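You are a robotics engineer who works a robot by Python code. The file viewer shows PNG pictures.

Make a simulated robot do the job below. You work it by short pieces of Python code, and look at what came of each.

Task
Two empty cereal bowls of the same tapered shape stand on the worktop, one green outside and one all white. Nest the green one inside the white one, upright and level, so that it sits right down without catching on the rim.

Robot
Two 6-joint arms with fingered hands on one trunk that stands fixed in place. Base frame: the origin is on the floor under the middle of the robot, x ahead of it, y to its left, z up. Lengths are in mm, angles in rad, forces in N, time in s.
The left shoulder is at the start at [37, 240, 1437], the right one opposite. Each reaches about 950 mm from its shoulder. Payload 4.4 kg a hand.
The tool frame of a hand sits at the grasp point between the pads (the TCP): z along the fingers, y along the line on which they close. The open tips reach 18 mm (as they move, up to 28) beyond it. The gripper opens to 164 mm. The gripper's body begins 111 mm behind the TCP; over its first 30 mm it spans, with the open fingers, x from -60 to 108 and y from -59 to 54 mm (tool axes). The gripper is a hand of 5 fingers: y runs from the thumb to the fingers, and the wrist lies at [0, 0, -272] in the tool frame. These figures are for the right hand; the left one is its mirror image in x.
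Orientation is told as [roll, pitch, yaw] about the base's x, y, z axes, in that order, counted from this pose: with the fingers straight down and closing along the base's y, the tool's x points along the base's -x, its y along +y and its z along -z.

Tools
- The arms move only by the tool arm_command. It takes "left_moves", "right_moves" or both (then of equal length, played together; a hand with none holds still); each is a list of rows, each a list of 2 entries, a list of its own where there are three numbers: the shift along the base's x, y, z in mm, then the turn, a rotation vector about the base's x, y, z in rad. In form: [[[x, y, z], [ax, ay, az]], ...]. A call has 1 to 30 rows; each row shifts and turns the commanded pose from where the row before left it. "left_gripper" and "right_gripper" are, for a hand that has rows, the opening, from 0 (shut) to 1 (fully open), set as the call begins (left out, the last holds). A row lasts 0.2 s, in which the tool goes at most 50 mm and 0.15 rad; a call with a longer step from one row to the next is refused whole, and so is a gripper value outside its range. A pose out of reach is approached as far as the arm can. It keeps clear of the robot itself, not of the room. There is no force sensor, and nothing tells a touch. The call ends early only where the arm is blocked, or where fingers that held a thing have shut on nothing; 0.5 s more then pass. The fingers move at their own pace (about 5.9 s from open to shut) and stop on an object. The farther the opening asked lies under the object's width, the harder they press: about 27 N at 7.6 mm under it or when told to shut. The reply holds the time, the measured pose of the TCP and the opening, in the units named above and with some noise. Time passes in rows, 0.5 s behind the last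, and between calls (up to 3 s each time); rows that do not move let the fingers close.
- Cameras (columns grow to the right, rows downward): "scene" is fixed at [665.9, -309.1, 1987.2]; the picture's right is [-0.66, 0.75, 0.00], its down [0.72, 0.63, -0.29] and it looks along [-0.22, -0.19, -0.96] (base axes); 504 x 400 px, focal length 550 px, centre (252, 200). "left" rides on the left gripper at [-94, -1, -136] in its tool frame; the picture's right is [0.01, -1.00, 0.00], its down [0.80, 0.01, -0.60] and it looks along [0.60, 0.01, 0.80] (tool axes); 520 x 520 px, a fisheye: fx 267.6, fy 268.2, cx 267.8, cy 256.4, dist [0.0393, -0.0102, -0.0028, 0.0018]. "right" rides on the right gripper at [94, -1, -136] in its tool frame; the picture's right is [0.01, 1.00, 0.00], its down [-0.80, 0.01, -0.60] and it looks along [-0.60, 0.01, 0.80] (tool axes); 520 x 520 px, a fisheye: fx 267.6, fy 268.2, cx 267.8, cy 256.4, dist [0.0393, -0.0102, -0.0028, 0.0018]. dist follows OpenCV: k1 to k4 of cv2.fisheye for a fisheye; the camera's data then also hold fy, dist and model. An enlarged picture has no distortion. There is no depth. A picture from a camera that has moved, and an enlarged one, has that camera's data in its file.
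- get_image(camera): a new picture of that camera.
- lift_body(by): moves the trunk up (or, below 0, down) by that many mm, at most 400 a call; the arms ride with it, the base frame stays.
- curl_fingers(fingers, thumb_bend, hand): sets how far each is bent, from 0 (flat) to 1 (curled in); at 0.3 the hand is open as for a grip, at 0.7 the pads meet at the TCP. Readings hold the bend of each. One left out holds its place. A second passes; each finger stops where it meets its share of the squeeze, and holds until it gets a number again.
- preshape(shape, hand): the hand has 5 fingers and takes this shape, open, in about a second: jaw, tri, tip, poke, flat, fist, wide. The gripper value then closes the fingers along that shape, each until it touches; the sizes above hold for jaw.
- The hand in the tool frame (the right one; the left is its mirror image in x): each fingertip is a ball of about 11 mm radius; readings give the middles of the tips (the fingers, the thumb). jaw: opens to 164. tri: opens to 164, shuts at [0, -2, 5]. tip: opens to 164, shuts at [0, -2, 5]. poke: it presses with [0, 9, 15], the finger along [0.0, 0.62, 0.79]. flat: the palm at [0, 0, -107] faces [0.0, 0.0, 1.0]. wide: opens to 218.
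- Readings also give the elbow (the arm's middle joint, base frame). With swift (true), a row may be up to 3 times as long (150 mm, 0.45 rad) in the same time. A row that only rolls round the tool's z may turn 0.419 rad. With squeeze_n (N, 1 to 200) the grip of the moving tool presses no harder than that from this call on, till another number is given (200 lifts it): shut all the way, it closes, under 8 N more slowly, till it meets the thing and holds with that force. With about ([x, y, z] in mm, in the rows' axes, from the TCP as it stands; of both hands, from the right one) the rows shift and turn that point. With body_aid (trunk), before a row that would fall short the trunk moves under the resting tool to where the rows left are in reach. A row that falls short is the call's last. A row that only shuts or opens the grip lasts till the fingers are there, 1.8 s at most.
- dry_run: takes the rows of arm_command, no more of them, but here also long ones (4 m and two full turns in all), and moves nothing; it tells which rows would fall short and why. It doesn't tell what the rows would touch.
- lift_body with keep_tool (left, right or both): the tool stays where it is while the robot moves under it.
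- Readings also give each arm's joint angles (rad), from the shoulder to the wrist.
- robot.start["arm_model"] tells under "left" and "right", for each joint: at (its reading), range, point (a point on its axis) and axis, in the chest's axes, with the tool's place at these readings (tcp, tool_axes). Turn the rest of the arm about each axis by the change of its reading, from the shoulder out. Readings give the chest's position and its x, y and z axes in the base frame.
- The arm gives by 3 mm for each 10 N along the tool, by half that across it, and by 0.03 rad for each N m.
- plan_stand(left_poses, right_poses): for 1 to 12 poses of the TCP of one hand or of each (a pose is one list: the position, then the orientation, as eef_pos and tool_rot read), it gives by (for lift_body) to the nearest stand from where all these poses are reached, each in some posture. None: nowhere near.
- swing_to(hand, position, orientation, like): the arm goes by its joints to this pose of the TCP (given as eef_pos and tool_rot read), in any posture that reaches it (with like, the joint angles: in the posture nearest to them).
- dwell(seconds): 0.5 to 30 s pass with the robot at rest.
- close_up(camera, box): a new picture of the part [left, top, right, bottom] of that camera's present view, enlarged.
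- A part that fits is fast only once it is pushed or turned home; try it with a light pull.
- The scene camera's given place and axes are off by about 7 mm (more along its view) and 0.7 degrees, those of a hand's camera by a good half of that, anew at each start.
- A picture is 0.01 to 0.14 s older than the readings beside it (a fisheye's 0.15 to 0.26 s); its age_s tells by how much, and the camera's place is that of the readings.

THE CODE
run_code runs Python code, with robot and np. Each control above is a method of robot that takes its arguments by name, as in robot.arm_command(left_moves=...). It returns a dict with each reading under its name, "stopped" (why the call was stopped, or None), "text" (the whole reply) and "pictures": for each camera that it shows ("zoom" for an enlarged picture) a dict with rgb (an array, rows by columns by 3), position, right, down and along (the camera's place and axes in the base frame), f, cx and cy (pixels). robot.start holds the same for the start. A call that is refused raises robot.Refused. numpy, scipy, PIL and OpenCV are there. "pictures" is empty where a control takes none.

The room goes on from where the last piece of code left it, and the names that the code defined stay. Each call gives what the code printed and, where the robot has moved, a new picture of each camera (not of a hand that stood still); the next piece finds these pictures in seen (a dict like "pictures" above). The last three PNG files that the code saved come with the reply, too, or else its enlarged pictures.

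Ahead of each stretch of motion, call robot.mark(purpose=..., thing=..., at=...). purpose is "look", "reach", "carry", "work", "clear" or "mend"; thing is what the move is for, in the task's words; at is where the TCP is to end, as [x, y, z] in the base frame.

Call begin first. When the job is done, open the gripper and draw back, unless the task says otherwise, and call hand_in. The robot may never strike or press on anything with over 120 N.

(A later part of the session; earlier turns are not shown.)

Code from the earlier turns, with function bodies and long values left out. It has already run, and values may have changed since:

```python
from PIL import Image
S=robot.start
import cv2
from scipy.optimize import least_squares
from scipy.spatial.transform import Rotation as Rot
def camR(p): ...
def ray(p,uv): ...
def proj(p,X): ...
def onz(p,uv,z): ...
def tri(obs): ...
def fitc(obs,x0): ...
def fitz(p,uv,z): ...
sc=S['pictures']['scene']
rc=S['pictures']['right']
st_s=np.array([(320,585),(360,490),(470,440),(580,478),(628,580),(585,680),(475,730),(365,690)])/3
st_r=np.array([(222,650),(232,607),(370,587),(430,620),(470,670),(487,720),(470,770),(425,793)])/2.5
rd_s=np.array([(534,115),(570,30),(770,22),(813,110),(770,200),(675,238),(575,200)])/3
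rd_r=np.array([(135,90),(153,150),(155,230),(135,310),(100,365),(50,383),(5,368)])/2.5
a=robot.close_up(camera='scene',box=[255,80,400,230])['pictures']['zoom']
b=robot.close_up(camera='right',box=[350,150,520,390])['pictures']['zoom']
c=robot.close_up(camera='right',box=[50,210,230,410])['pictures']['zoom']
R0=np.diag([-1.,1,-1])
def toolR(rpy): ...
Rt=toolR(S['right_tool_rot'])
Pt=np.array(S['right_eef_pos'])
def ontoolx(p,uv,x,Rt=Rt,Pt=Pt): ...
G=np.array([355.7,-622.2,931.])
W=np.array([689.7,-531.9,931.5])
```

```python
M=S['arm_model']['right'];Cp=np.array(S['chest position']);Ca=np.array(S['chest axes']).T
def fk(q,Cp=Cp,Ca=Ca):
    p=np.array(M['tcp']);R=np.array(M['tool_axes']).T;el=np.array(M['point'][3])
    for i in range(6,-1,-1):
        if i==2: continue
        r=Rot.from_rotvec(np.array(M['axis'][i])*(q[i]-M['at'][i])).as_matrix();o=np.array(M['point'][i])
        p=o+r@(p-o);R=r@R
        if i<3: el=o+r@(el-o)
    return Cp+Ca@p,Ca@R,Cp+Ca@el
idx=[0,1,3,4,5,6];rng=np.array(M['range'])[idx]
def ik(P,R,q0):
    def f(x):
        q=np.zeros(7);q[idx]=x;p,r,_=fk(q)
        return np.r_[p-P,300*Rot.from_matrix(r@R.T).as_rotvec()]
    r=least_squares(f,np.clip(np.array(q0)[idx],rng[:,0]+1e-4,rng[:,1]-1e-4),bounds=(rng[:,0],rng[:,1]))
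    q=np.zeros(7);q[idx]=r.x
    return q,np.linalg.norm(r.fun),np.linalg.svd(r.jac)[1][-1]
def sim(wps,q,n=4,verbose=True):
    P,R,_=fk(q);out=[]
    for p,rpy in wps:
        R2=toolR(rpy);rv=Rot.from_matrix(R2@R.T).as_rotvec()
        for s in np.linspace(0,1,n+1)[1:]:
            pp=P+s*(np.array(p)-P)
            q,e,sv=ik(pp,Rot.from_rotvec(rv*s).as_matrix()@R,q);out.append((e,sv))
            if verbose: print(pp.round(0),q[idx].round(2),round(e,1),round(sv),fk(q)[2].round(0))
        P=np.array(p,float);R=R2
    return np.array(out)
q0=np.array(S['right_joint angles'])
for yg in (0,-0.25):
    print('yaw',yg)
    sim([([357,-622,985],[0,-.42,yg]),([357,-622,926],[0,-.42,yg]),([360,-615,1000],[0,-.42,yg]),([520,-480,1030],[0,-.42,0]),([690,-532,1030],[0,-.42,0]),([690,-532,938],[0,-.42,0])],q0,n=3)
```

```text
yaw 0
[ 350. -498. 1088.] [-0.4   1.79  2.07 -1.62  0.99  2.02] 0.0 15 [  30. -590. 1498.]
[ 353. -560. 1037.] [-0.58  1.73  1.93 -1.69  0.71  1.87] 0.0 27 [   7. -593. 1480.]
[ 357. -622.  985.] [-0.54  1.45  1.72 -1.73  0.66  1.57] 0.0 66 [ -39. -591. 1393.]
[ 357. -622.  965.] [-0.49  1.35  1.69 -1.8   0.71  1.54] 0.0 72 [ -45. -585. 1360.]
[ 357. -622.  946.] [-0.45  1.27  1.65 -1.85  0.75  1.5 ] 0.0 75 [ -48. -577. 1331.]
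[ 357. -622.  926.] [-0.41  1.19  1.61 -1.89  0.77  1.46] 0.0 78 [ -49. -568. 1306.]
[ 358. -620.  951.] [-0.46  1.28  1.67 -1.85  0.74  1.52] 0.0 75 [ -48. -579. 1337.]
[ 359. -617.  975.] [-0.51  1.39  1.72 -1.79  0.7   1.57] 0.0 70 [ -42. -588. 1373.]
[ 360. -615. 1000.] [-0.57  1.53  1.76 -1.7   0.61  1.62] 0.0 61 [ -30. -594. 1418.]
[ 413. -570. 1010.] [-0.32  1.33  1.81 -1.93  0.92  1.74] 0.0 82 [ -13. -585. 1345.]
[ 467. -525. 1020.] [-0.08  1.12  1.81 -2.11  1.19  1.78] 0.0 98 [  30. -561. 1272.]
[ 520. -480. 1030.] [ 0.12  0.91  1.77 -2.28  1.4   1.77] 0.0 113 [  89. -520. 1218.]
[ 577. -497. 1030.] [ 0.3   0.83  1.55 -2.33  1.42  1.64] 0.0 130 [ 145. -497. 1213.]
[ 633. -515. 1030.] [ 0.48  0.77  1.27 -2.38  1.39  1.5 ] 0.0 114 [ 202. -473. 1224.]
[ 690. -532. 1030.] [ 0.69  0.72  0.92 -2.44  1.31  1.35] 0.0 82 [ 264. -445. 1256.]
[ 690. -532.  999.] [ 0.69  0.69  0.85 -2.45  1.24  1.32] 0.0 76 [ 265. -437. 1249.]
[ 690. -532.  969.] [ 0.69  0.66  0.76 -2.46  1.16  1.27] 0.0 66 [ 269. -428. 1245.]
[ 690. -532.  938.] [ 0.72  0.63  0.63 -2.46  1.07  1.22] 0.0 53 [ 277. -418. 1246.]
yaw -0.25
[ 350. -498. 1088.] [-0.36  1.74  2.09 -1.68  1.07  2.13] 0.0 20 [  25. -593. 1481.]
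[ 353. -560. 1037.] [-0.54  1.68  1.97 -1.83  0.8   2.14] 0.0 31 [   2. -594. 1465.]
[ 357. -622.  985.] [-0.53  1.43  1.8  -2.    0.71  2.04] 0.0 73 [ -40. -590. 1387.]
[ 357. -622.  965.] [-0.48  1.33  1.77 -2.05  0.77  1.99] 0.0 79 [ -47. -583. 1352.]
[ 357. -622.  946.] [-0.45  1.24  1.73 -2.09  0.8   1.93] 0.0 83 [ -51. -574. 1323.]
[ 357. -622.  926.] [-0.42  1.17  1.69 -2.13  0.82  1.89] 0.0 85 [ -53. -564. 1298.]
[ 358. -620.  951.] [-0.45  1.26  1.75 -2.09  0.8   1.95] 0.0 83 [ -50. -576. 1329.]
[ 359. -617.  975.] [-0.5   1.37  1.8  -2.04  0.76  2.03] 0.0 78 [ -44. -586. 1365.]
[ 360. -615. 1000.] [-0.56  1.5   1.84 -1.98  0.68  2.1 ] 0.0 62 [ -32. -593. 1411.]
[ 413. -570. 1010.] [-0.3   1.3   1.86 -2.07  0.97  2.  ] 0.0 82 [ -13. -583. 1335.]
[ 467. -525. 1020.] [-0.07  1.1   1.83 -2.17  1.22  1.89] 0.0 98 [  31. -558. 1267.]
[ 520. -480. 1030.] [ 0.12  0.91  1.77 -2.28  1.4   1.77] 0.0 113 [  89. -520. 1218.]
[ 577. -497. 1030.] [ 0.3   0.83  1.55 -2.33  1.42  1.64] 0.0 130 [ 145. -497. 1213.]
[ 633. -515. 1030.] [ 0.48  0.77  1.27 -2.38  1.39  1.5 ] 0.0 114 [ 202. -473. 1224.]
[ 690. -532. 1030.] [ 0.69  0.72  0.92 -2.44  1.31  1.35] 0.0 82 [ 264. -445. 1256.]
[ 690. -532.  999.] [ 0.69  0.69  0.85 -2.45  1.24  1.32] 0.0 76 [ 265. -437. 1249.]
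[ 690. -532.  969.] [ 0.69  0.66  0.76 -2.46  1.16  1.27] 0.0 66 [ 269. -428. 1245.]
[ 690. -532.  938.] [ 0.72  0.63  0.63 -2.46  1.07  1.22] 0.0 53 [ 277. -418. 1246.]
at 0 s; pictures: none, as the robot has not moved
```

```python
from scipy.special import comb
TH=0.40
def bez(ctrl,s):
    ctrl=np.array(ctrl,float);n=len(ctrl)-1
    return sum(comb(n,i)*((1-s)**(n-i)*s**i)[:,None]*ctrl[i] for i in range(n+1))
def ease(n): t=np.linspace(0,1,n+1);return (1-np.cos(np.pi*t))/2
def resample(P,u):
    L=np.r_[0,np.cumsum(np.linalg.norm(np.diff(P,axis=0),axis=1))]
    return np.c_[[np.interp(u*L[-1],L,P[:,k]) for k in range(3)]].T
def mkrows(P,rv=np.zeros(3),w=None):
    if w is None: w=np.linspace(0,1,len(P))
    return [[(P[i+1]-P[i]).round(2).tolist(),(np.array(rv)*(w[i+1]-w[i])).round(4).tolist()] for i in range(len(P)-1)]
def simrows(rows,q,P,R):
    P=np.array(P,float)
    for d,r in rows:
        P=P+d;R=Rot.from_rotvec(r).as_matrix()@R
        q,e,sv=ik(P,R,q);print(P.round(0),round(np.linalg.norm(d)),q[idx].round(2),round(e,1),round(sv))
u=ease(10)
Pa=resample(bez([Pt,[365,-520,1050],[357,-622,1025],[357,-622,970]],np.linspace(0,1,200)),u)
wt=np.clip((u-0.1)/0.9,0,1)**1.4
rowsA=mkrows(Pa,[0,-TH,0],wt)
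simrows(rowsA,q0,Pt,R0)
print(robot.dry_run(right_moves=rowsA+[[[0,0,-44],[0,0,0]],[[0,2,45],[0,0,0]],[[35,60,45],[0,0,0]],[[120,45,20],[0,0,0]],[[179,-17,-10],[0,0,0]],[[0,0,-90],[0,0,0]],[[6,-6,-6],[0,0,0]]])['text'])
```

```text
[ 353. -444. 1131.] 6 [ 0.06  1.36  2.11 -1.72  1.72  2.12] 0.0 49
[ 355. -456. 1119.] 18 [ 0.03  1.36  2.08 -1.74  1.7   2.08] 0.0 52
[ 357. -477. 1100.] 28 [-0.04  1.38  2.03 -1.76  1.6   2.01] 0.0 52
[ 359. -505. 1079.] 35 [-0.14  1.44  1.98 -1.77  1.43  1.94] 0.0 51
[ 360. -537. 1057.] 39 [-0.27  1.5   1.92 -1.75  1.23  1.86] 0.0 49
[ 359. -570. 1035.] 39 [-0.38  1.54  1.86 -1.73  1.03  1.77] 0.0 50
[ 358. -598. 1014.] 35 [-0.45  1.52  1.79 -1.72  0.88  1.68] 0.0 57
[ 357. -616.  993.] 28 [-0.48  1.45  1.73 -1.74  0.79  1.6 ] 0.0 70
[ 357. -622.  976.] 18 [-0.48  1.39  1.7  -1.77  0.75  1.56] 0.0 75
[ 357. -622.  970.] 6 [-0.48  1.37  1.69 -1.78  0.74  1.54] 0.0 74
every row is in reach
right fingertips at the last pose, as now bent (base frame): [[657.0, -445.0, 910.0], [683.0, -445.0, 921.0], [709.0, -445.0, 932.0], [736.0, -445.0, 943.0], [695.0, -634.0, 929.0]]
at 0 s; pictures: scene
```

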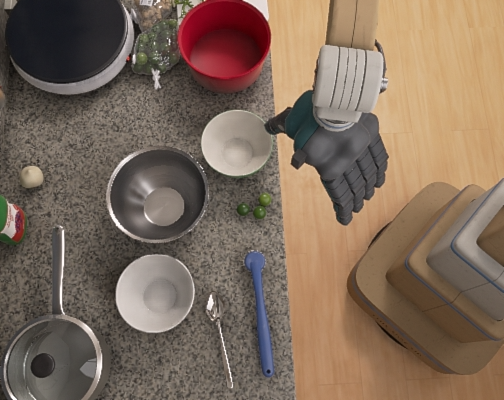

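```python
def show(r):
    for k in ('stopped','time_s','right_eef_pos','right_tool_rot','right_grip_width','right_shape','right_bend','right_fingertips','right_joint angles','chest position'): print(k,r.get(k))
robot.mark(purpose='reach',thing='green bowl',at=[357,-622,926])
r=robot.preshape(shape='tri',hand='right');show(r)
ft=np.array(r['right_fingertips'])
if ft[:,2].max()<15:
    r=robot.arm_command(right_moves=rowsA);show(r)
```

```text
stopped None
time_s 0.9
right_eef_pos [351.9, -440.4, 1136.3]
right_tool_rot [0.003, 0.005, 0.003]
right_grip_width 163.9
right_shape tri
right_bend [0.3, 0.3]
right_fingertips [[43.5, 93.5, 6.8], [14.1, 92.8, 7.1], [-14.1, 93.4, 7.1], [-42.9, 93.1, 6.5], [-0.5, -96.3, 4.1]]
right_joint angles [0.04, 1.424, 0.0, 2.15, -1.674, 1.682, 2.159]
chest position [8.4, -4.2, 1427.5]
stopped None
time_s 4.0
right_eef_pos [352.8, -621.3, 972.7]
right_tool_rot [0.004, -0.394, 0.003]
right_grip_width 163.9
right_shape tri
right_bend [0.3, 0.3]
right_fingertips [[43.5, 93.5, 6.8], [14.1, 92.8, 7.1], [-14.1, 93.4, 7.1], [-42.9, 93.1, 6.5], [-0.5, -96.3, 4.1]]
right_joint angles [-0.543, 1.429, 0.0, 1.733, -1.758, 0.677, 1.578]
chest position [7.6, -5.5, 1429.6]
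at 4 s; pictures: scene, right
```

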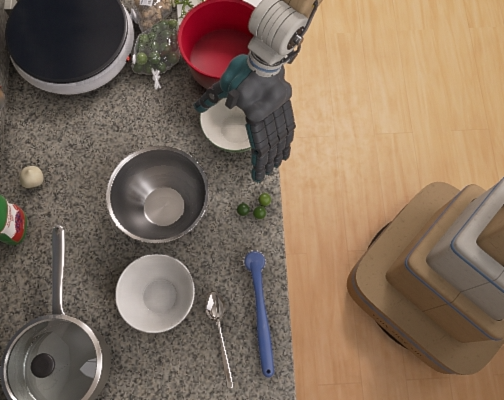

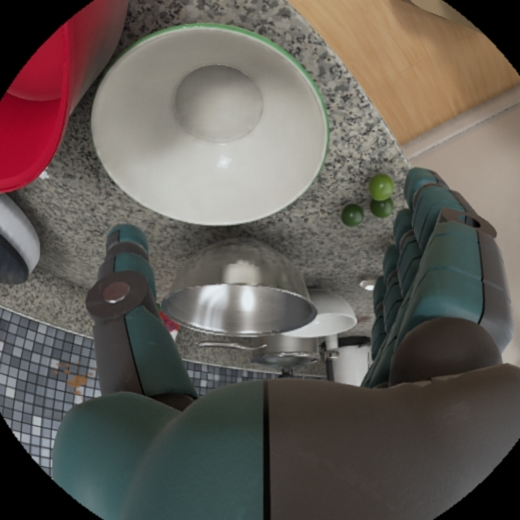

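```python
def circ(C,r,n=90):
    a=np.linspace(0,2*np.pi,n,endpoint=False);return np.array(C)+np.c_[r*np.cos(a),r*np.sin(a),0*a]
def overlay(p,sets,name,s=2):
    im=cv2.resize(p['rgb'],None,fx=s,fy=s,interpolation=cv2.INTER_CUBIC).copy()
    for X,col in sets:
        for u,v in proj(p,X): cv2.circle(im,(int(round(u*s)),int(round(v*s))),2,col,-1)
    Image.fromarray(im).save(name)
print({k:v for k,v in seen['right'].items() if k!='rgb'})
r=robot.get_image(camera='right');show(r);p1=r['pictures']['right']
print({k:v for k,v in p1.items() if k!='rgb'})
overlay(p1,[(circ(G,74.7),(255,0,0)),(circ([G[0],G[1],873.2],34.5,30),(0,0,255))],'o1.png')
r=robot.get_image(camera='scene');show(r);p2=r['pictures']['scene']
overlay(p2,[(circ(G,74.7),(255,0,0))],'o2.png')
```

```text
{'position': array([ 214.4, -623.1, 1062.4]), 'right': array([-0.015,  1.   , -0.001]), 'down': array([0.508, 0.008, 0.861]), 'along': array([ 0.861,  0.012, -0.508]), 'f': 267.6, 'cx': 267.8, 'cy': 256.4, 'fy': 268.2, 'dist': array([ 0.039, -0.01 , -0.003,  0.002]), 'model': 'fisheye', 'age_s': 0.158}
stopped None
time_s None
right_eef_pos None
right_tool_rot None
right_grip_width None
right_shape None
right_bend None
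right_fingertips None
right_joint angles None
chest position None
{'position': array([ 214.4, -623.1, 1062.4]), 'right': array([-0.015,  1.   , -0.001]), 'down': array([0.508, 0.008, 0.861]), 'along': array([ 0.861,  0.012, -0.508]), 'f': 267.6, 'cx': 267.8, 'cy': 256.4, 'fy': 268.2, 'dist': array([ 0.039, -0.01 , -0.003,  0.002]), 'model': 'fisheye', 'age_s': 0.158}
stopped None
time_s None
right_eef_pos None
right_tool_rot None
right_grip_width None
right_shape None
right_bend None
right_fingertips None
right_joint angles None
chest position None
at 4 s; pictures: o1.png, o2.png
```

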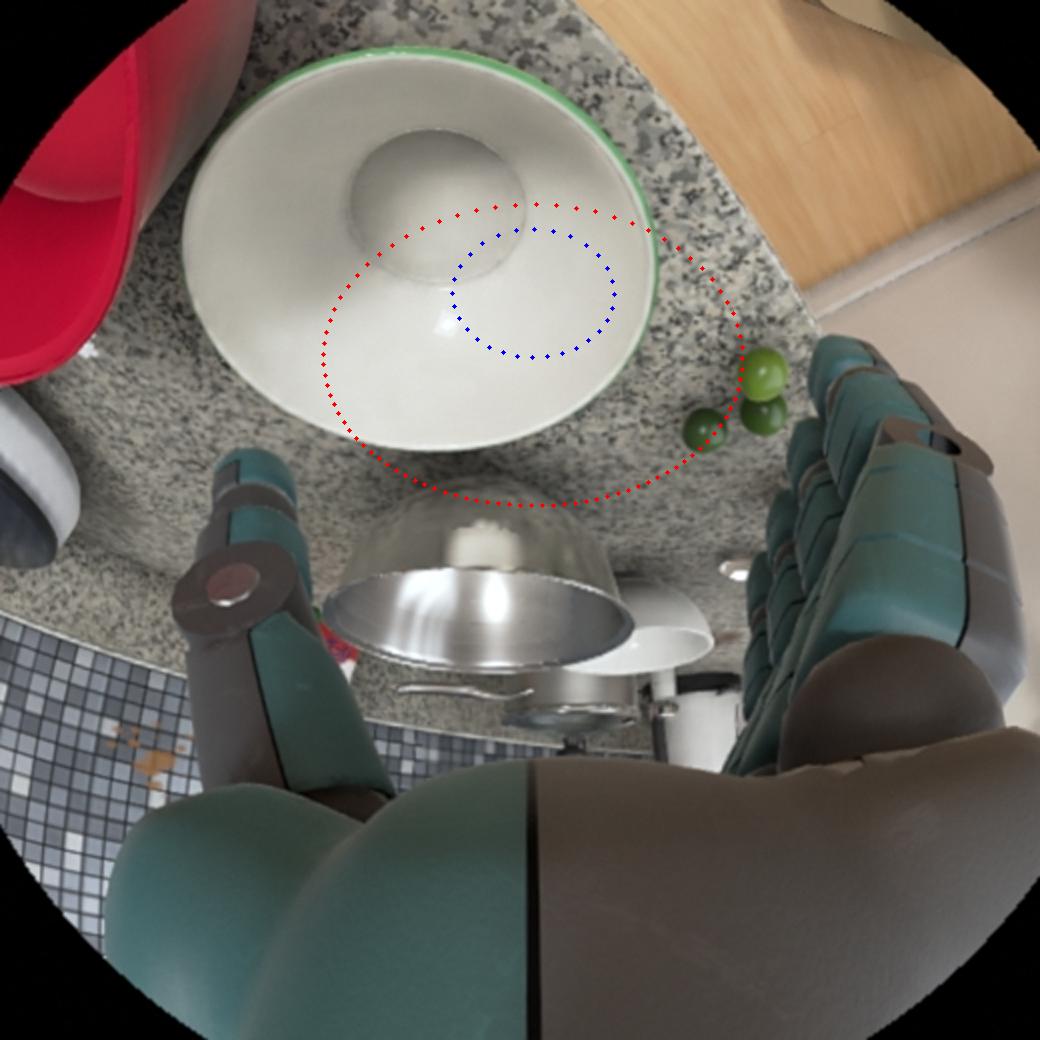

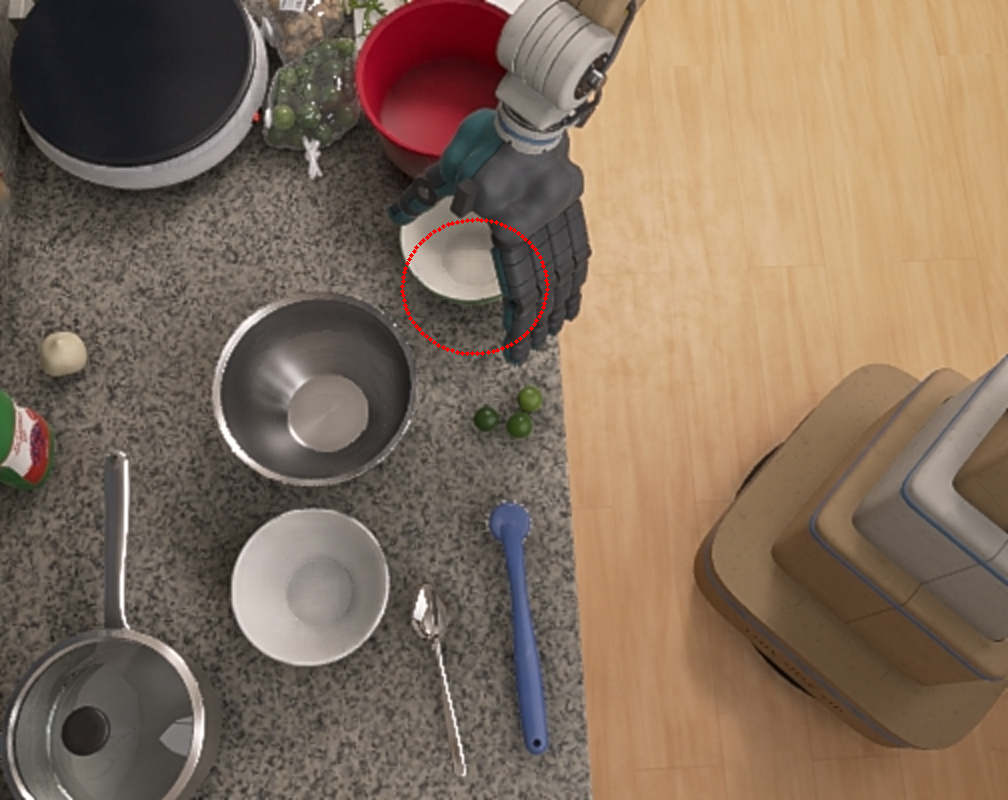

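```python
g1=np.array([(183,240),(205,155),(280,82),(410,47),(520,70),(610,137),(658,260),(630,355),(550,425),(440,451),(330,432),(240,375),(197,310)])/2
gb1=np.array([(349,205),(375,150),(437,128),(500,152),(526,207),(500,262),(440,285),(375,260)])/2
for z in (925,931,937): print(z,fitz(p1,g1,z))
print(fitz(p1,gb1,873.2))
z2=robot.close_up(camera='scene',box=[180,65,290,175])['pictures']['zoom']
x,_=fitz(p1,g1,931)
overlay(z2,[(circ([x[0],x[1],931],74.7),(255,0,0)),(circ([201.9,-794.5,962.8],100.5),(0,255,255)),(circ([547,-658.7,955.5],100.2),(0,255,255))],'o2.png')
overlay(p1,[(circ([x[0],x[1],931],74.7),(255,0,0)),(circ([201.9,-794.5,962.8],100.5),(0,255,255)),(circ([547,-658.7,955.5],100.2),(0,255,255)),(circ(W,75,50),(255,0,255))],'o1.png')
d=np.abs(p2['rgb'].astype(int)-sc['rgb'].astype(int)).clip(0,85)*3
Image.fromarray(d.astype(np.uint8)).resize((1008,800)).save('d.png')
```

```text
925 (array([ 317.3, -661.4,   77.7]), np.float64(1.03))
931 (array([ 312.8, -659.7,   74.4]), np.float64(0.99))
937 (array([ 308.3, -658. ,   71. ]), np.float64(0.94))
(array([ 313.1, -659.4,   34.2]), np.float64(0.45))
at 4 s; pictures: o2.png, o1.png, d.png
```

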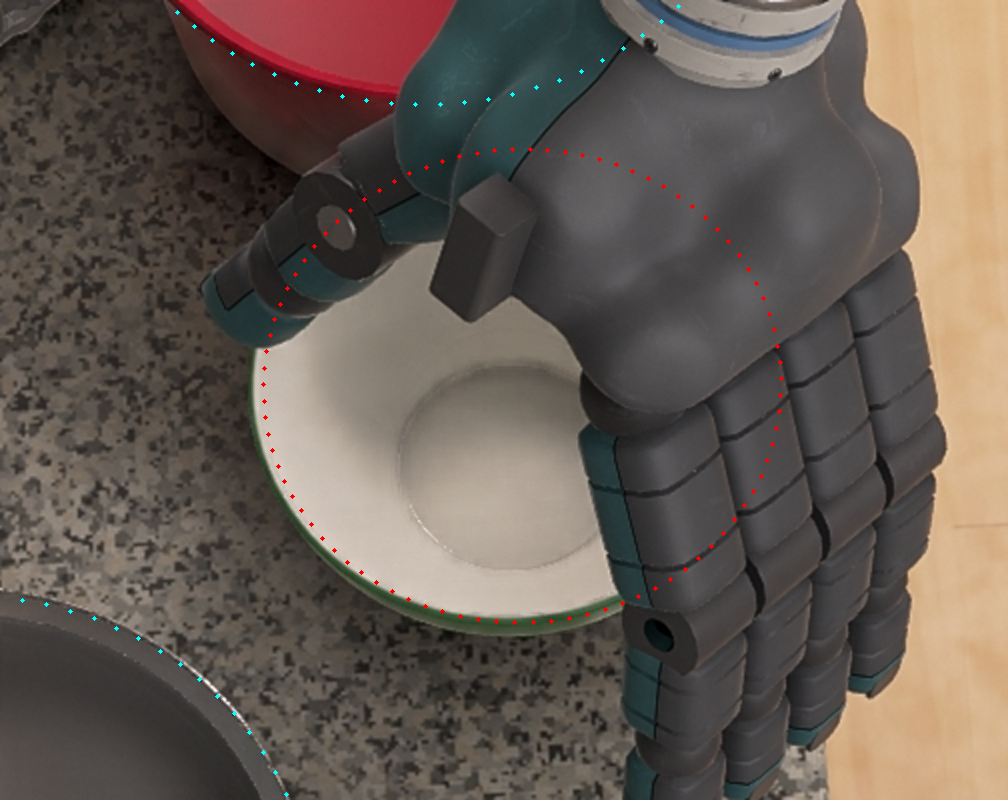

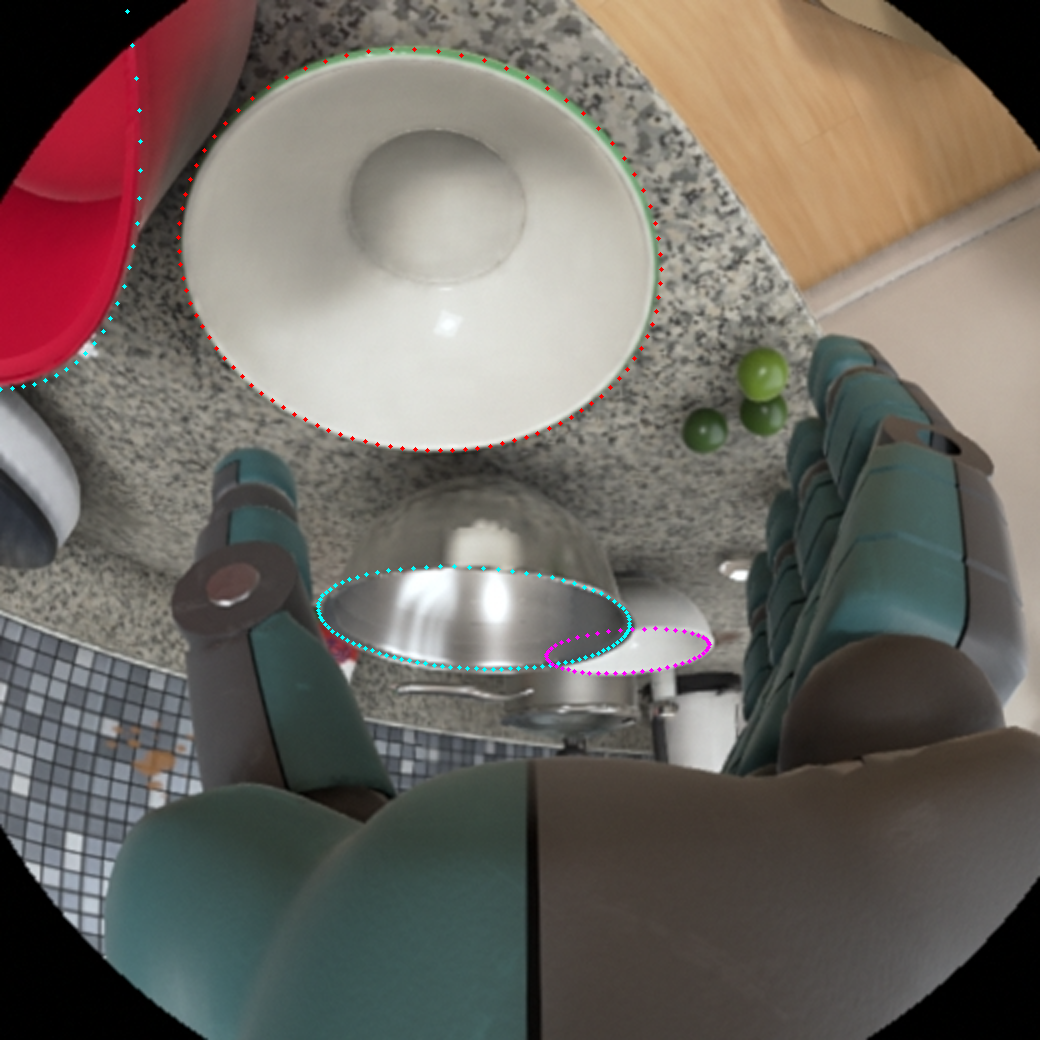

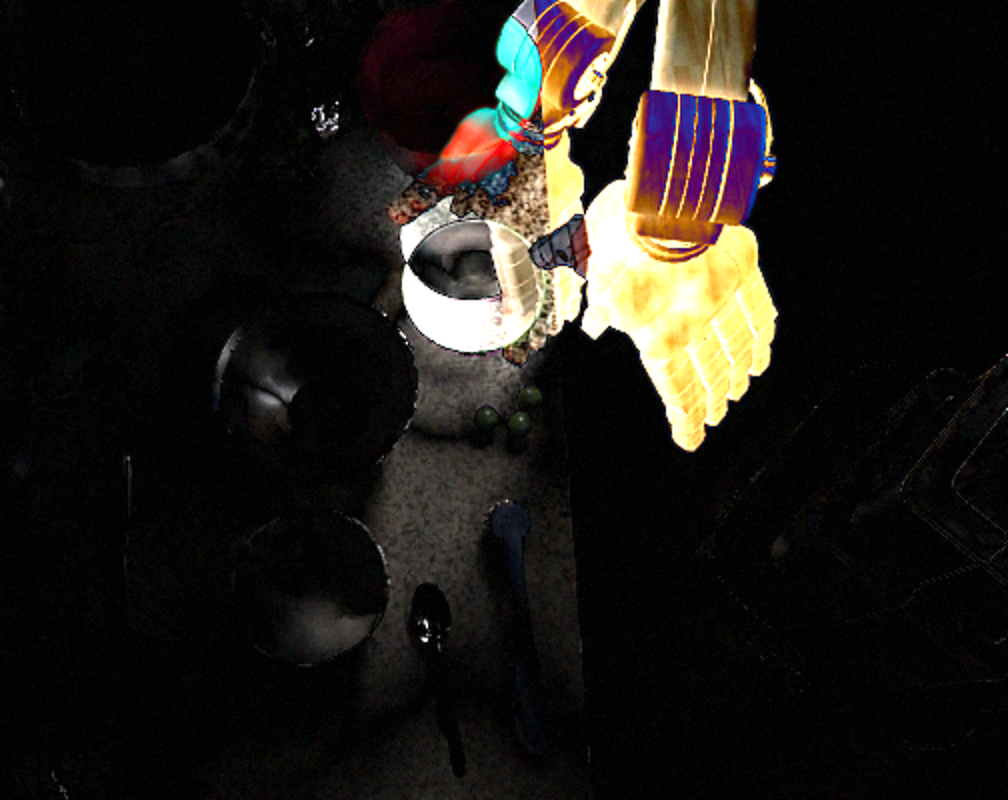

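```python
P1=np.array([352.8,-621.3,972.7]);R1=toolR([0.004,-0.394,0.003]);q1=np.array([-0.543,1.429,0,1.733,-1.758,0.677,1.578])
def sph(p,C,r,n=24):
    d=C-p['position'];d/=np.linalg.norm(d);e1=np.cross(d,[0.3,0.2,1]);e1/=np.linalg.norm(e1);e2=np.cross(d,e1)
    a=np.linspace(0,2*np.pi,n,endpoint=False);return C+r*(np.cos(a)[:,None]*e1+np.sin(a)[:,None]*e2)
tips=P1+ft@R1.T
overlay(p1,[(sph(p1,t,11),(255,255,0)) for t in tips],'o1.png',s=3)
z3=robot.close_up(camera='scene',box=[185,85,310,190])['pictures']['zoom']
overlay(z3,[(sph(z3,t,11),(255,255,0)) for t in tips],'o2.png',s=2)
print('scene rim',fitz(z2,np.array([(249,390),(258,455),(300,535),(390,600),(510,626),(600,613)])/2,931),fitz(z2,np.array([(399,465),(425,400),(510,363),(570,377),(570,557),(510,569),(430,537)])/2,873.2))
RED=np.array([201.9,-794.5,962.8]);ST=np.array([547,-658.7,955.5])
G2=np.array([313.3,-660.3,931])
thumb=np.array([[0,-96,3],[0,-88,-20],[0,-79,-40],[0,-69.5,-59],[0,-55,-82]]);cam=np.array([94,-1,-136])
print(fk(q1)[0],fk(q1)[2])
for yg in (0.3,0.4,0.5,0.6):
    R=toolR([0,-TH,yg]);P=np.array([G2[0],G2[1],926])
    T=P+thumb@R.T
    cl=np.hypot(np.linalg.norm(T[:,:2]-RED[:2],axis=1)-100.5,np.maximum(T[:,2]-963,0))-15
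    print('yaw',yg,'thumb clearance',cl.round(0),'cam',(P+R@cam).round(0))
    sim([([314,-660,960],[0,-TH,yg]),([314,-660,926],[0,-TH,yg]),([325,-645,965],[0,-TH,yg]),([385,-560,1010],[0,-TH,yg*.7]),([520,-500,1030],[0,-TH,yg*.3])],q1,n=2)
```

```text
scene rim (array([ 315.3, -661.9,   75.7]), np.float64(0.34)) (array([ 316.2, -662.6,   34.1]), np.float64(0.29))
[ 348.185 -617.483  976.8  ] [ -42.408 -589.576 1387.138]
yaw 0.3 thumb clearance [32. 23. 16. 16. 29.] cam [ 180. -702. 1015.]
[ 331. -639.  968.] [-0.57  1.43  1.62 -1.52  0.66  1.17] 0.0 67 [ -46. -589. 1388.]
[ 314. -660.  960.] [-0.55  1.4   1.49 -1.33  0.72  0.79] 0.0 75 [ -49. -587. 1378.]
[ 314. -660.  943.] [-0.51  1.33  1.46 -1.4   0.76  0.79] 0.0 79 [ -51. -582. 1354.]
[ 314. -660.  926.] [-0.47  1.27  1.43 -1.45  0.78  0.77] 0.0 80 [ -52. -577. 1332.]
[ 320. -652.  946.] [-0.5   1.33  1.49 -1.42  0.76  0.83] 0.0 79 [ -50. -583. 1355.]
[ 325. -645.  965.] [-0.54  1.4   1.54 -1.38  0.72  0.87] 0.0 74 [ -46. -588. 1380.]
[ 355. -602.  988.] [-0.51  1.45  1.69 -1.55  0.72  1.19] 0.0 69 [ -35. -591. 1391.]
[ 385. -560. 1010.] [-0.43  1.44  1.82 -1.73  0.8   1.47] 0.0 68 [ -22. -592. 1384.]
[ 452. -530. 1020.] [-0.12  1.18  1.78 -1.97  1.14  1.58] 0.0 94 [  22. -570. 1293.]
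[ 520. -500. 1030.] [ 0.13  0.96  1.69 -2.18  1.37  1.62] 0.0 115 [  91. -531. 1233.]
yaw 0.4 thumb clearance [41. 32. 24. 21. 31.] cam [ 185. -716. 1015.]
[ 331. -639.  968.] [-0.56  1.42  1.6  -1.48  0.68  1.08] 0.0 69 [ -46. -589. 1386.]
[ 314. -660.  960.] [-0.52  1.38  1.45 -1.29  0.79  0.64] 0.0 79 [ -45. -587. 1371.]
[ 314. -660.  943.] [-0.47  1.32  1.42 -1.35  0.82  0.64] 0.0 84 [ -47. -582. 1348.]
[ 314. -660.  926.] [-0.43  1.26  1.38 -1.41  0.84  0.62] 0.0 84 [ -46. -576. 1327.]
[ 320. -652.  946.] [-0.47  1.32  1.44 -1.38  0.81  0.68] 0.0 84 [ -46. -582. 1349.]
[ 325. -645.  965.] [-0.51  1.39  1.5  -1.34  0.78  0.72] 0.0 78 [ -43. -587. 1372.]
[ 355. -602.  988.] [-0.49  1.44  1.66 -1.49  0.75  1.04] 0.0 70 [ -33. -591. 1387.]
[ 385. -560. 1010.] [-0.42  1.43  1.79 -1.68  0.81  1.35] 0.0 69 [ -21. -592. 1383.]
[ 452. -530. 1020.] [-0.12  1.19  1.77 -1.94  1.13  1.51] 0.0 95 [  22. -571. 1295.]
[ 520. -500. 1030.] [ 0.13  0.97  1.69 -2.16  1.36  1.59] 0.0 115 [  91. -532. 1235.]
yaw 0.5 thumb clearance [51. 41. 32. 27. 34.] cam [ 191. -728. 1015.]
[ 331. -639.  968.] [-0.54  1.42  1.58 -1.44  0.7   0.99] 0.0 71 [ -45. -589. 1383.]
[ 314. -660.  960.] [-0.48  1.36  1.4  -1.27  0.86  0.51] 0.0 79 [ -41. -586. 1363.]
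[ 314. -660.  943.] [-0.44  1.3   1.37 -1.33  0.88  0.5 ] 0.0 84 [ -41. -581. 1341.]
[ 314. -660.  926.] [-0.4   1.25  1.33 -1.38  0.9   0.49] 0.0 85 [ -40. -575. 1321.]
[ 320. -652.  946.] [-0.43  1.3   1.4  -1.35  0.88  0.54] 0.0 85 [ -40. -581. 1342.]
[ 325. -645.  965.] [-0.47  1.37  1.45 -1.31  0.85  0.58] 0.0 79 [ -39. -587. 1365.]
[ 355. -602.  988.] [-0.47  1.42  1.63 -1.44  0.8   0.9 ] 0.0 72 [ -31. -590. 1381.]
[ 385. -560. 1010.] [-0.41  1.43  1.77 -1.63  0.83  1.23] 0.0 70 [ -20. -592. 1380.]
[ 452. -530. 1020.] [-0.11  1.19  1.75 -1.91  1.13  1.44] 0.0 95 [  23. -571. 1296.]
[ 520. -500. 1030.] [ 0.14  0.97  1.68 -2.14  1.36  1.55] 0.0 115 [  91. -532. 1236.]
yaw 0.6 thumb clearance [60. 49. 40. 34. 37.] cam [ 199. -740. 1015.]
[ 331. -639.  968.] [-0.53  1.41  1.56 -1.41  0.73  0.91] 0.0 74 [ -44. -588. 1380.]
[ 314. -660.  960.] [-0.43  1.34  1.35 -1.26  0.93  0.38] 0.0 78 [ -35. -585. 1354.]
[ 314. -660.  943.] [-0.39  1.29  1.32 -1.32  0.95  0.37] 0.0 82 [ -35. -580. 1334.]
[ 314. -660.  926.] [-0.36  1.23  1.28 -1.37  0.97  0.36] 0.0 84 [ -33. -575. 1315.]
[ 320. -652.  946.] [-0.39  1.29  1.35 -1.33  0.95  0.41] 0.0 83 [ -34. -580. 1335.]
[ 325. -645.  965.] [-0.43  1.35  1.41 -1.29  0.92  0.45] 0.0 79 [ -33. -586. 1356.]
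[ 355. -602.  988.] [-0.44  1.41  1.59 -1.41  0.85  0.78] 0.0 74 [ -28. -590. 1374.]
[ 385. -560. 1010.] [-0.39  1.42  1.74 -1.58  0.86  1.12] 0.0 71 [ -18. -591. 1376.]
[ 452. -530. 1020.] [-0.11  1.19  1.73 -1.88  1.13  1.37] 0.0 95 [  25. -571. 1296.]
[ 520. -500. 1030.] [ 0.14  0.98  1.67 -2.13  1.35  1.51] 0.0 115 [  91. -533. 1237.]
at 4 s; pictures: o1.png, o2.png
```

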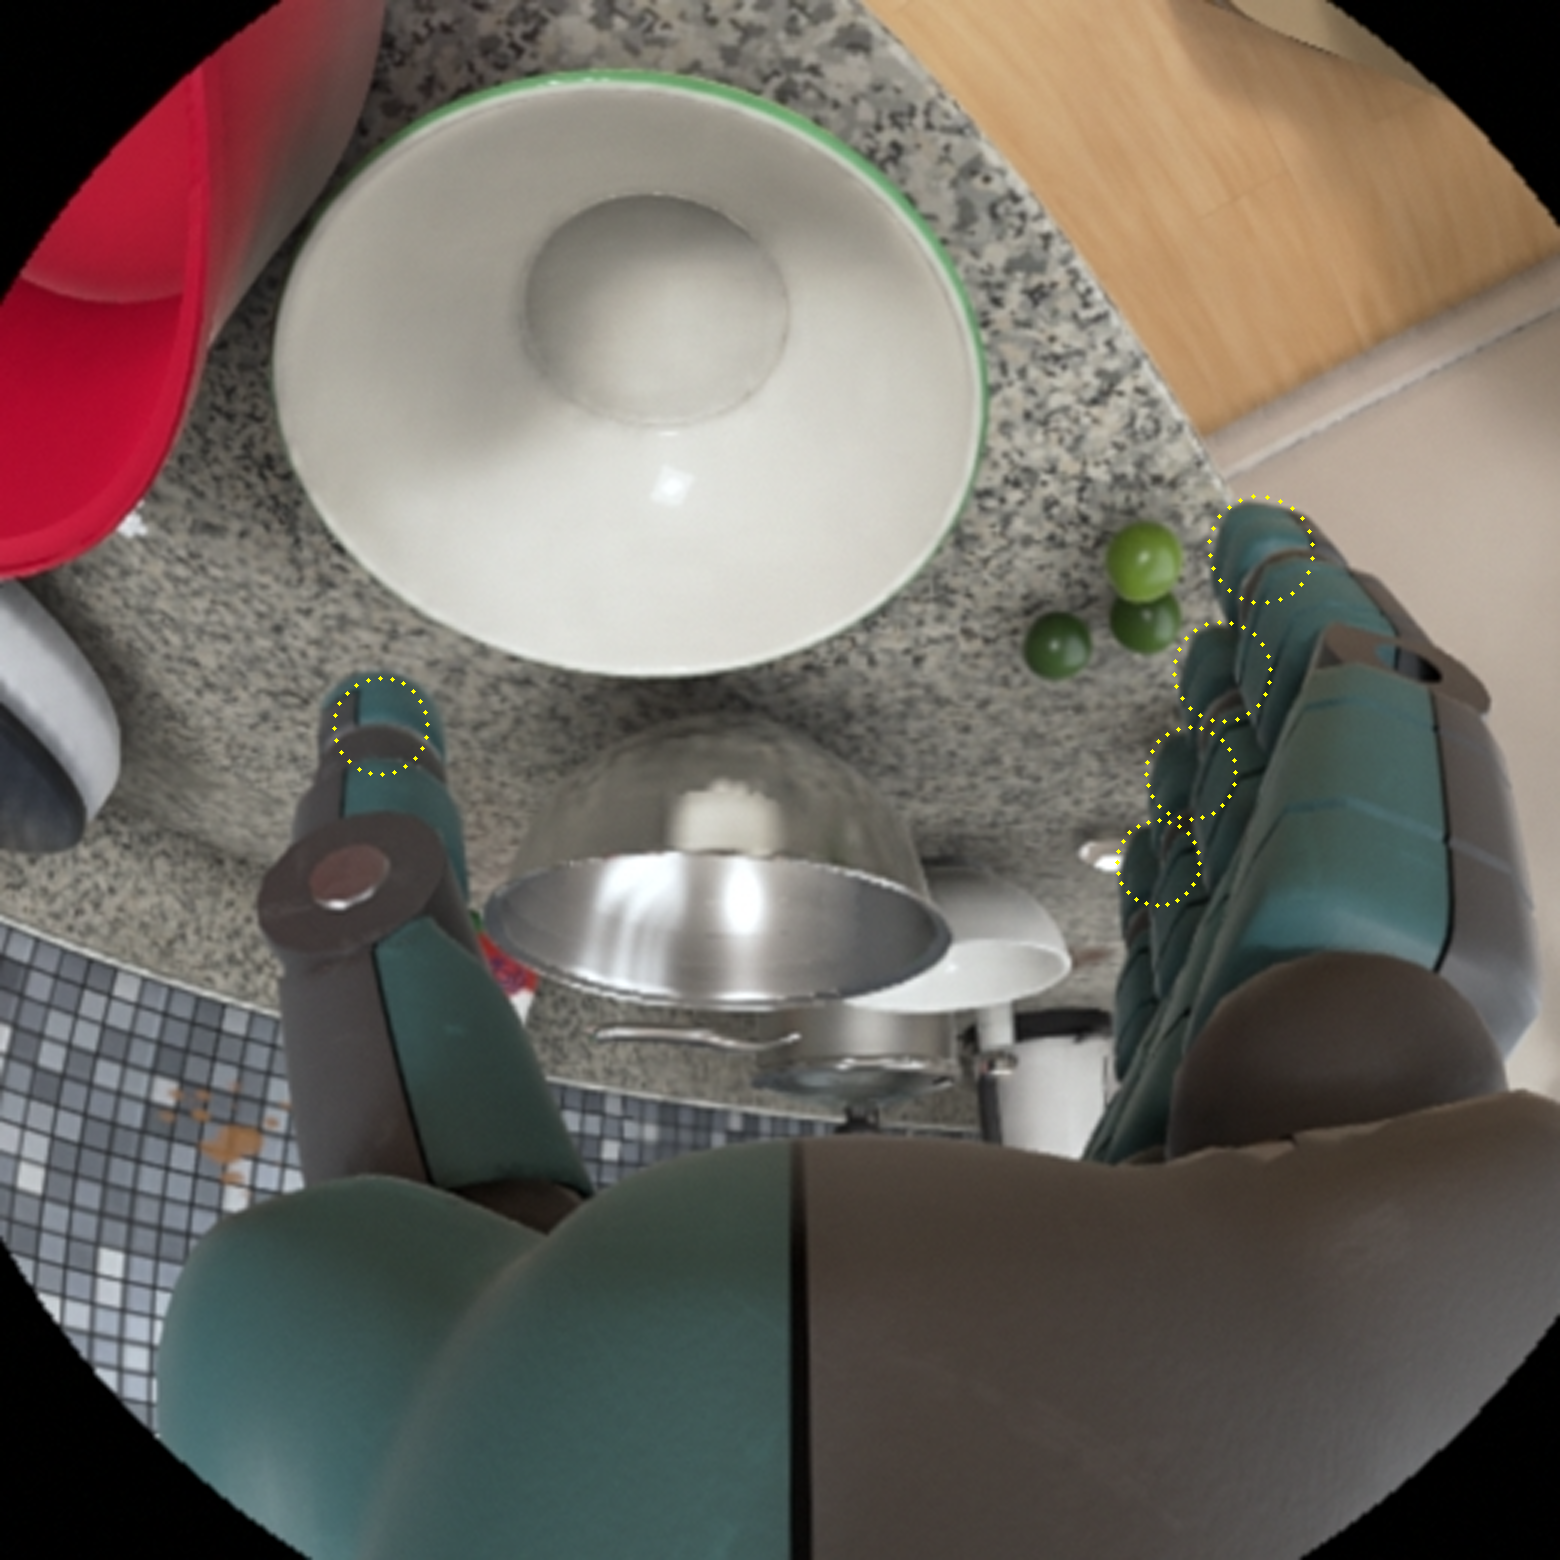

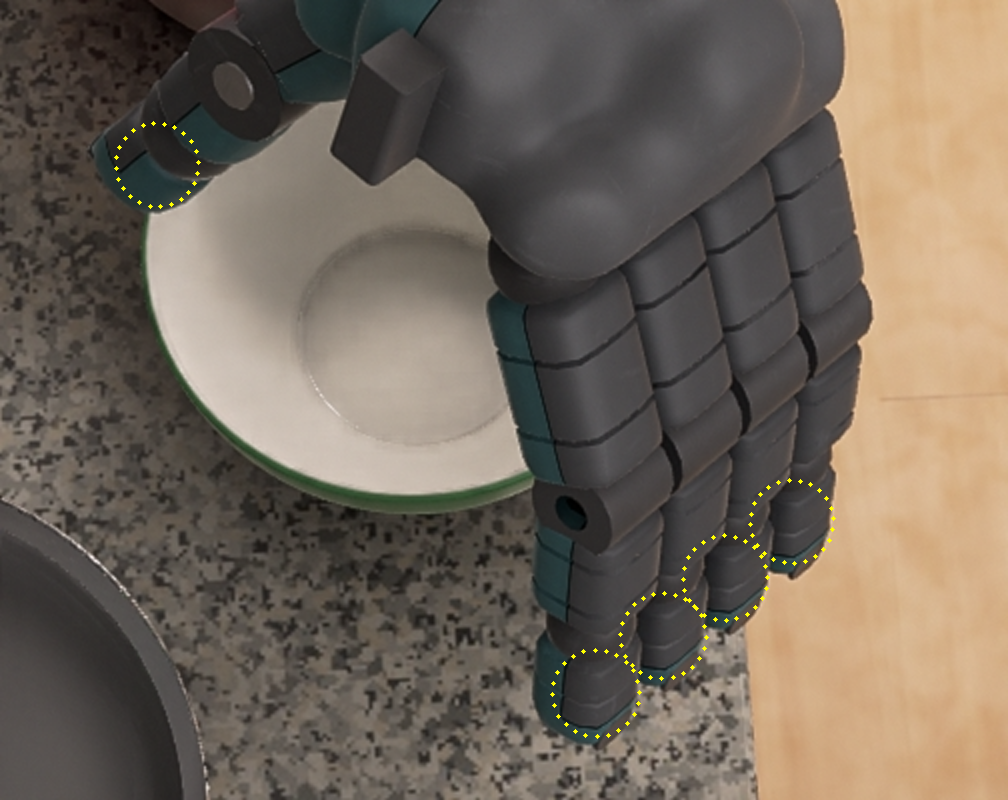

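```python
YG=0.5
G2=np.array([312.9,-659.6,931])
ex=np.array([np.cos(YG),np.sin(YG),0])
tgt=G2+1.5*ex;tgt[2]=956
u=ease(6)
Pb=resample(bez([P1,[tgt[0],tgt[1],972],tgt],np.linspace(0,1,100)),u)
rowsB=mkrows(Pb,[0,0,YG],u)
print(rowsB)
d=robot.dry_run(right_moves=rowsB+[[[0,0,-31],[0,0,0]]]);print(d['text'])
if d['text'].startswith('every'):
    robot.mark(purpose='reach',thing='green bowl',at=[314,-659,926])
    r=robot.arm_command(right_moves=rowsB);show(r)
```

```text
[[[-2.89, -2.81, -0.08], [0.0, 0.0, 0.0335]], [[-7.89, -7.68, -0.48], [0.0, 0.0, 0.0915]], [[-10.72, -10.44, -1.62], [0.0, 0.0, 0.125]], [[-10.4, -10.13, -3.85], [0.0, 0.0, 0.125]], [[-6.03, -5.87, -6.77], [0.0, 0.0, 0.0915]], [[-0.65, -0.63, -3.89], [0.0, 0.0, 0.0335]]]
every row is in reach
right fingertips at the last pose, as now bent (base frame): [[238.0, -596.0, 902.0], [262.0, -583.0, 913.0], [284.0, -571.0, 924.0], [308.0, -558.0, 935.0], [363.0, -743.0, 921.0]]
stopped None
time_s 5.6
right_eef_pos [315.6, -660.2, 955.2]
right_tool_rot [0.005, -0.402, 0.496]
right_grip_width 163.9
right_shape tri
right_bend [0.3, 0.3]
right_fingertips [[43.5, 93.5, 6.8], [14.1, 92.8, 7.1], [-14.1, 93.4, 7.1], [-42.9, 93.1, 6.5], [-0.5, -96.3, 4.1]]
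right_joint angles [-0.503, 1.374, 0.0, 1.426, -1.253, 0.833, 0.513]
chest position [8.0, -6.4, 1428.8]
at 6 s; pictures: scene, right
```

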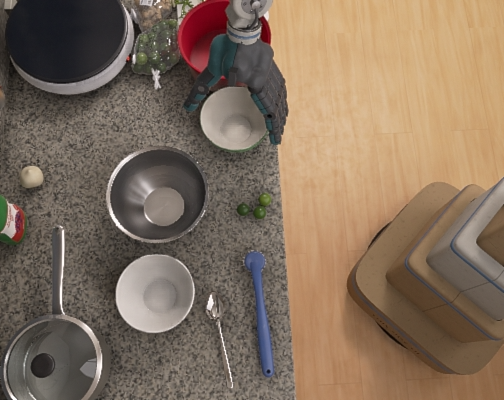

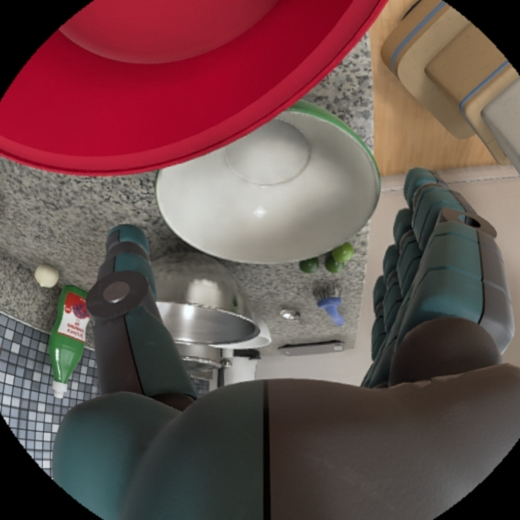

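```python
P2=np.array(r['right_eef_pos']);R2=toolR(r['right_tool_rot'])
z4=robot.close_up(camera='right',box=[130,60,410,340])['pictures']['zoom']
overlay(z4,[(circ(G2,74.7),(255,0,0)),(circ([G2[0],G2[1],873.2],34.4,30),(0,0,255)),(circ(RED,100.5),(0,255,255))],'o1.png',s=3)
z5=robot.close_up(camera='scene',box=[175,50,300,160])['pictures']['zoom']
overlay(z5,[(circ([315.3,-661.9,931],75),(255,0,0))],'o2.png',s=2)
```

```text
at 6 s; pictures: o1.png, o2.png
```

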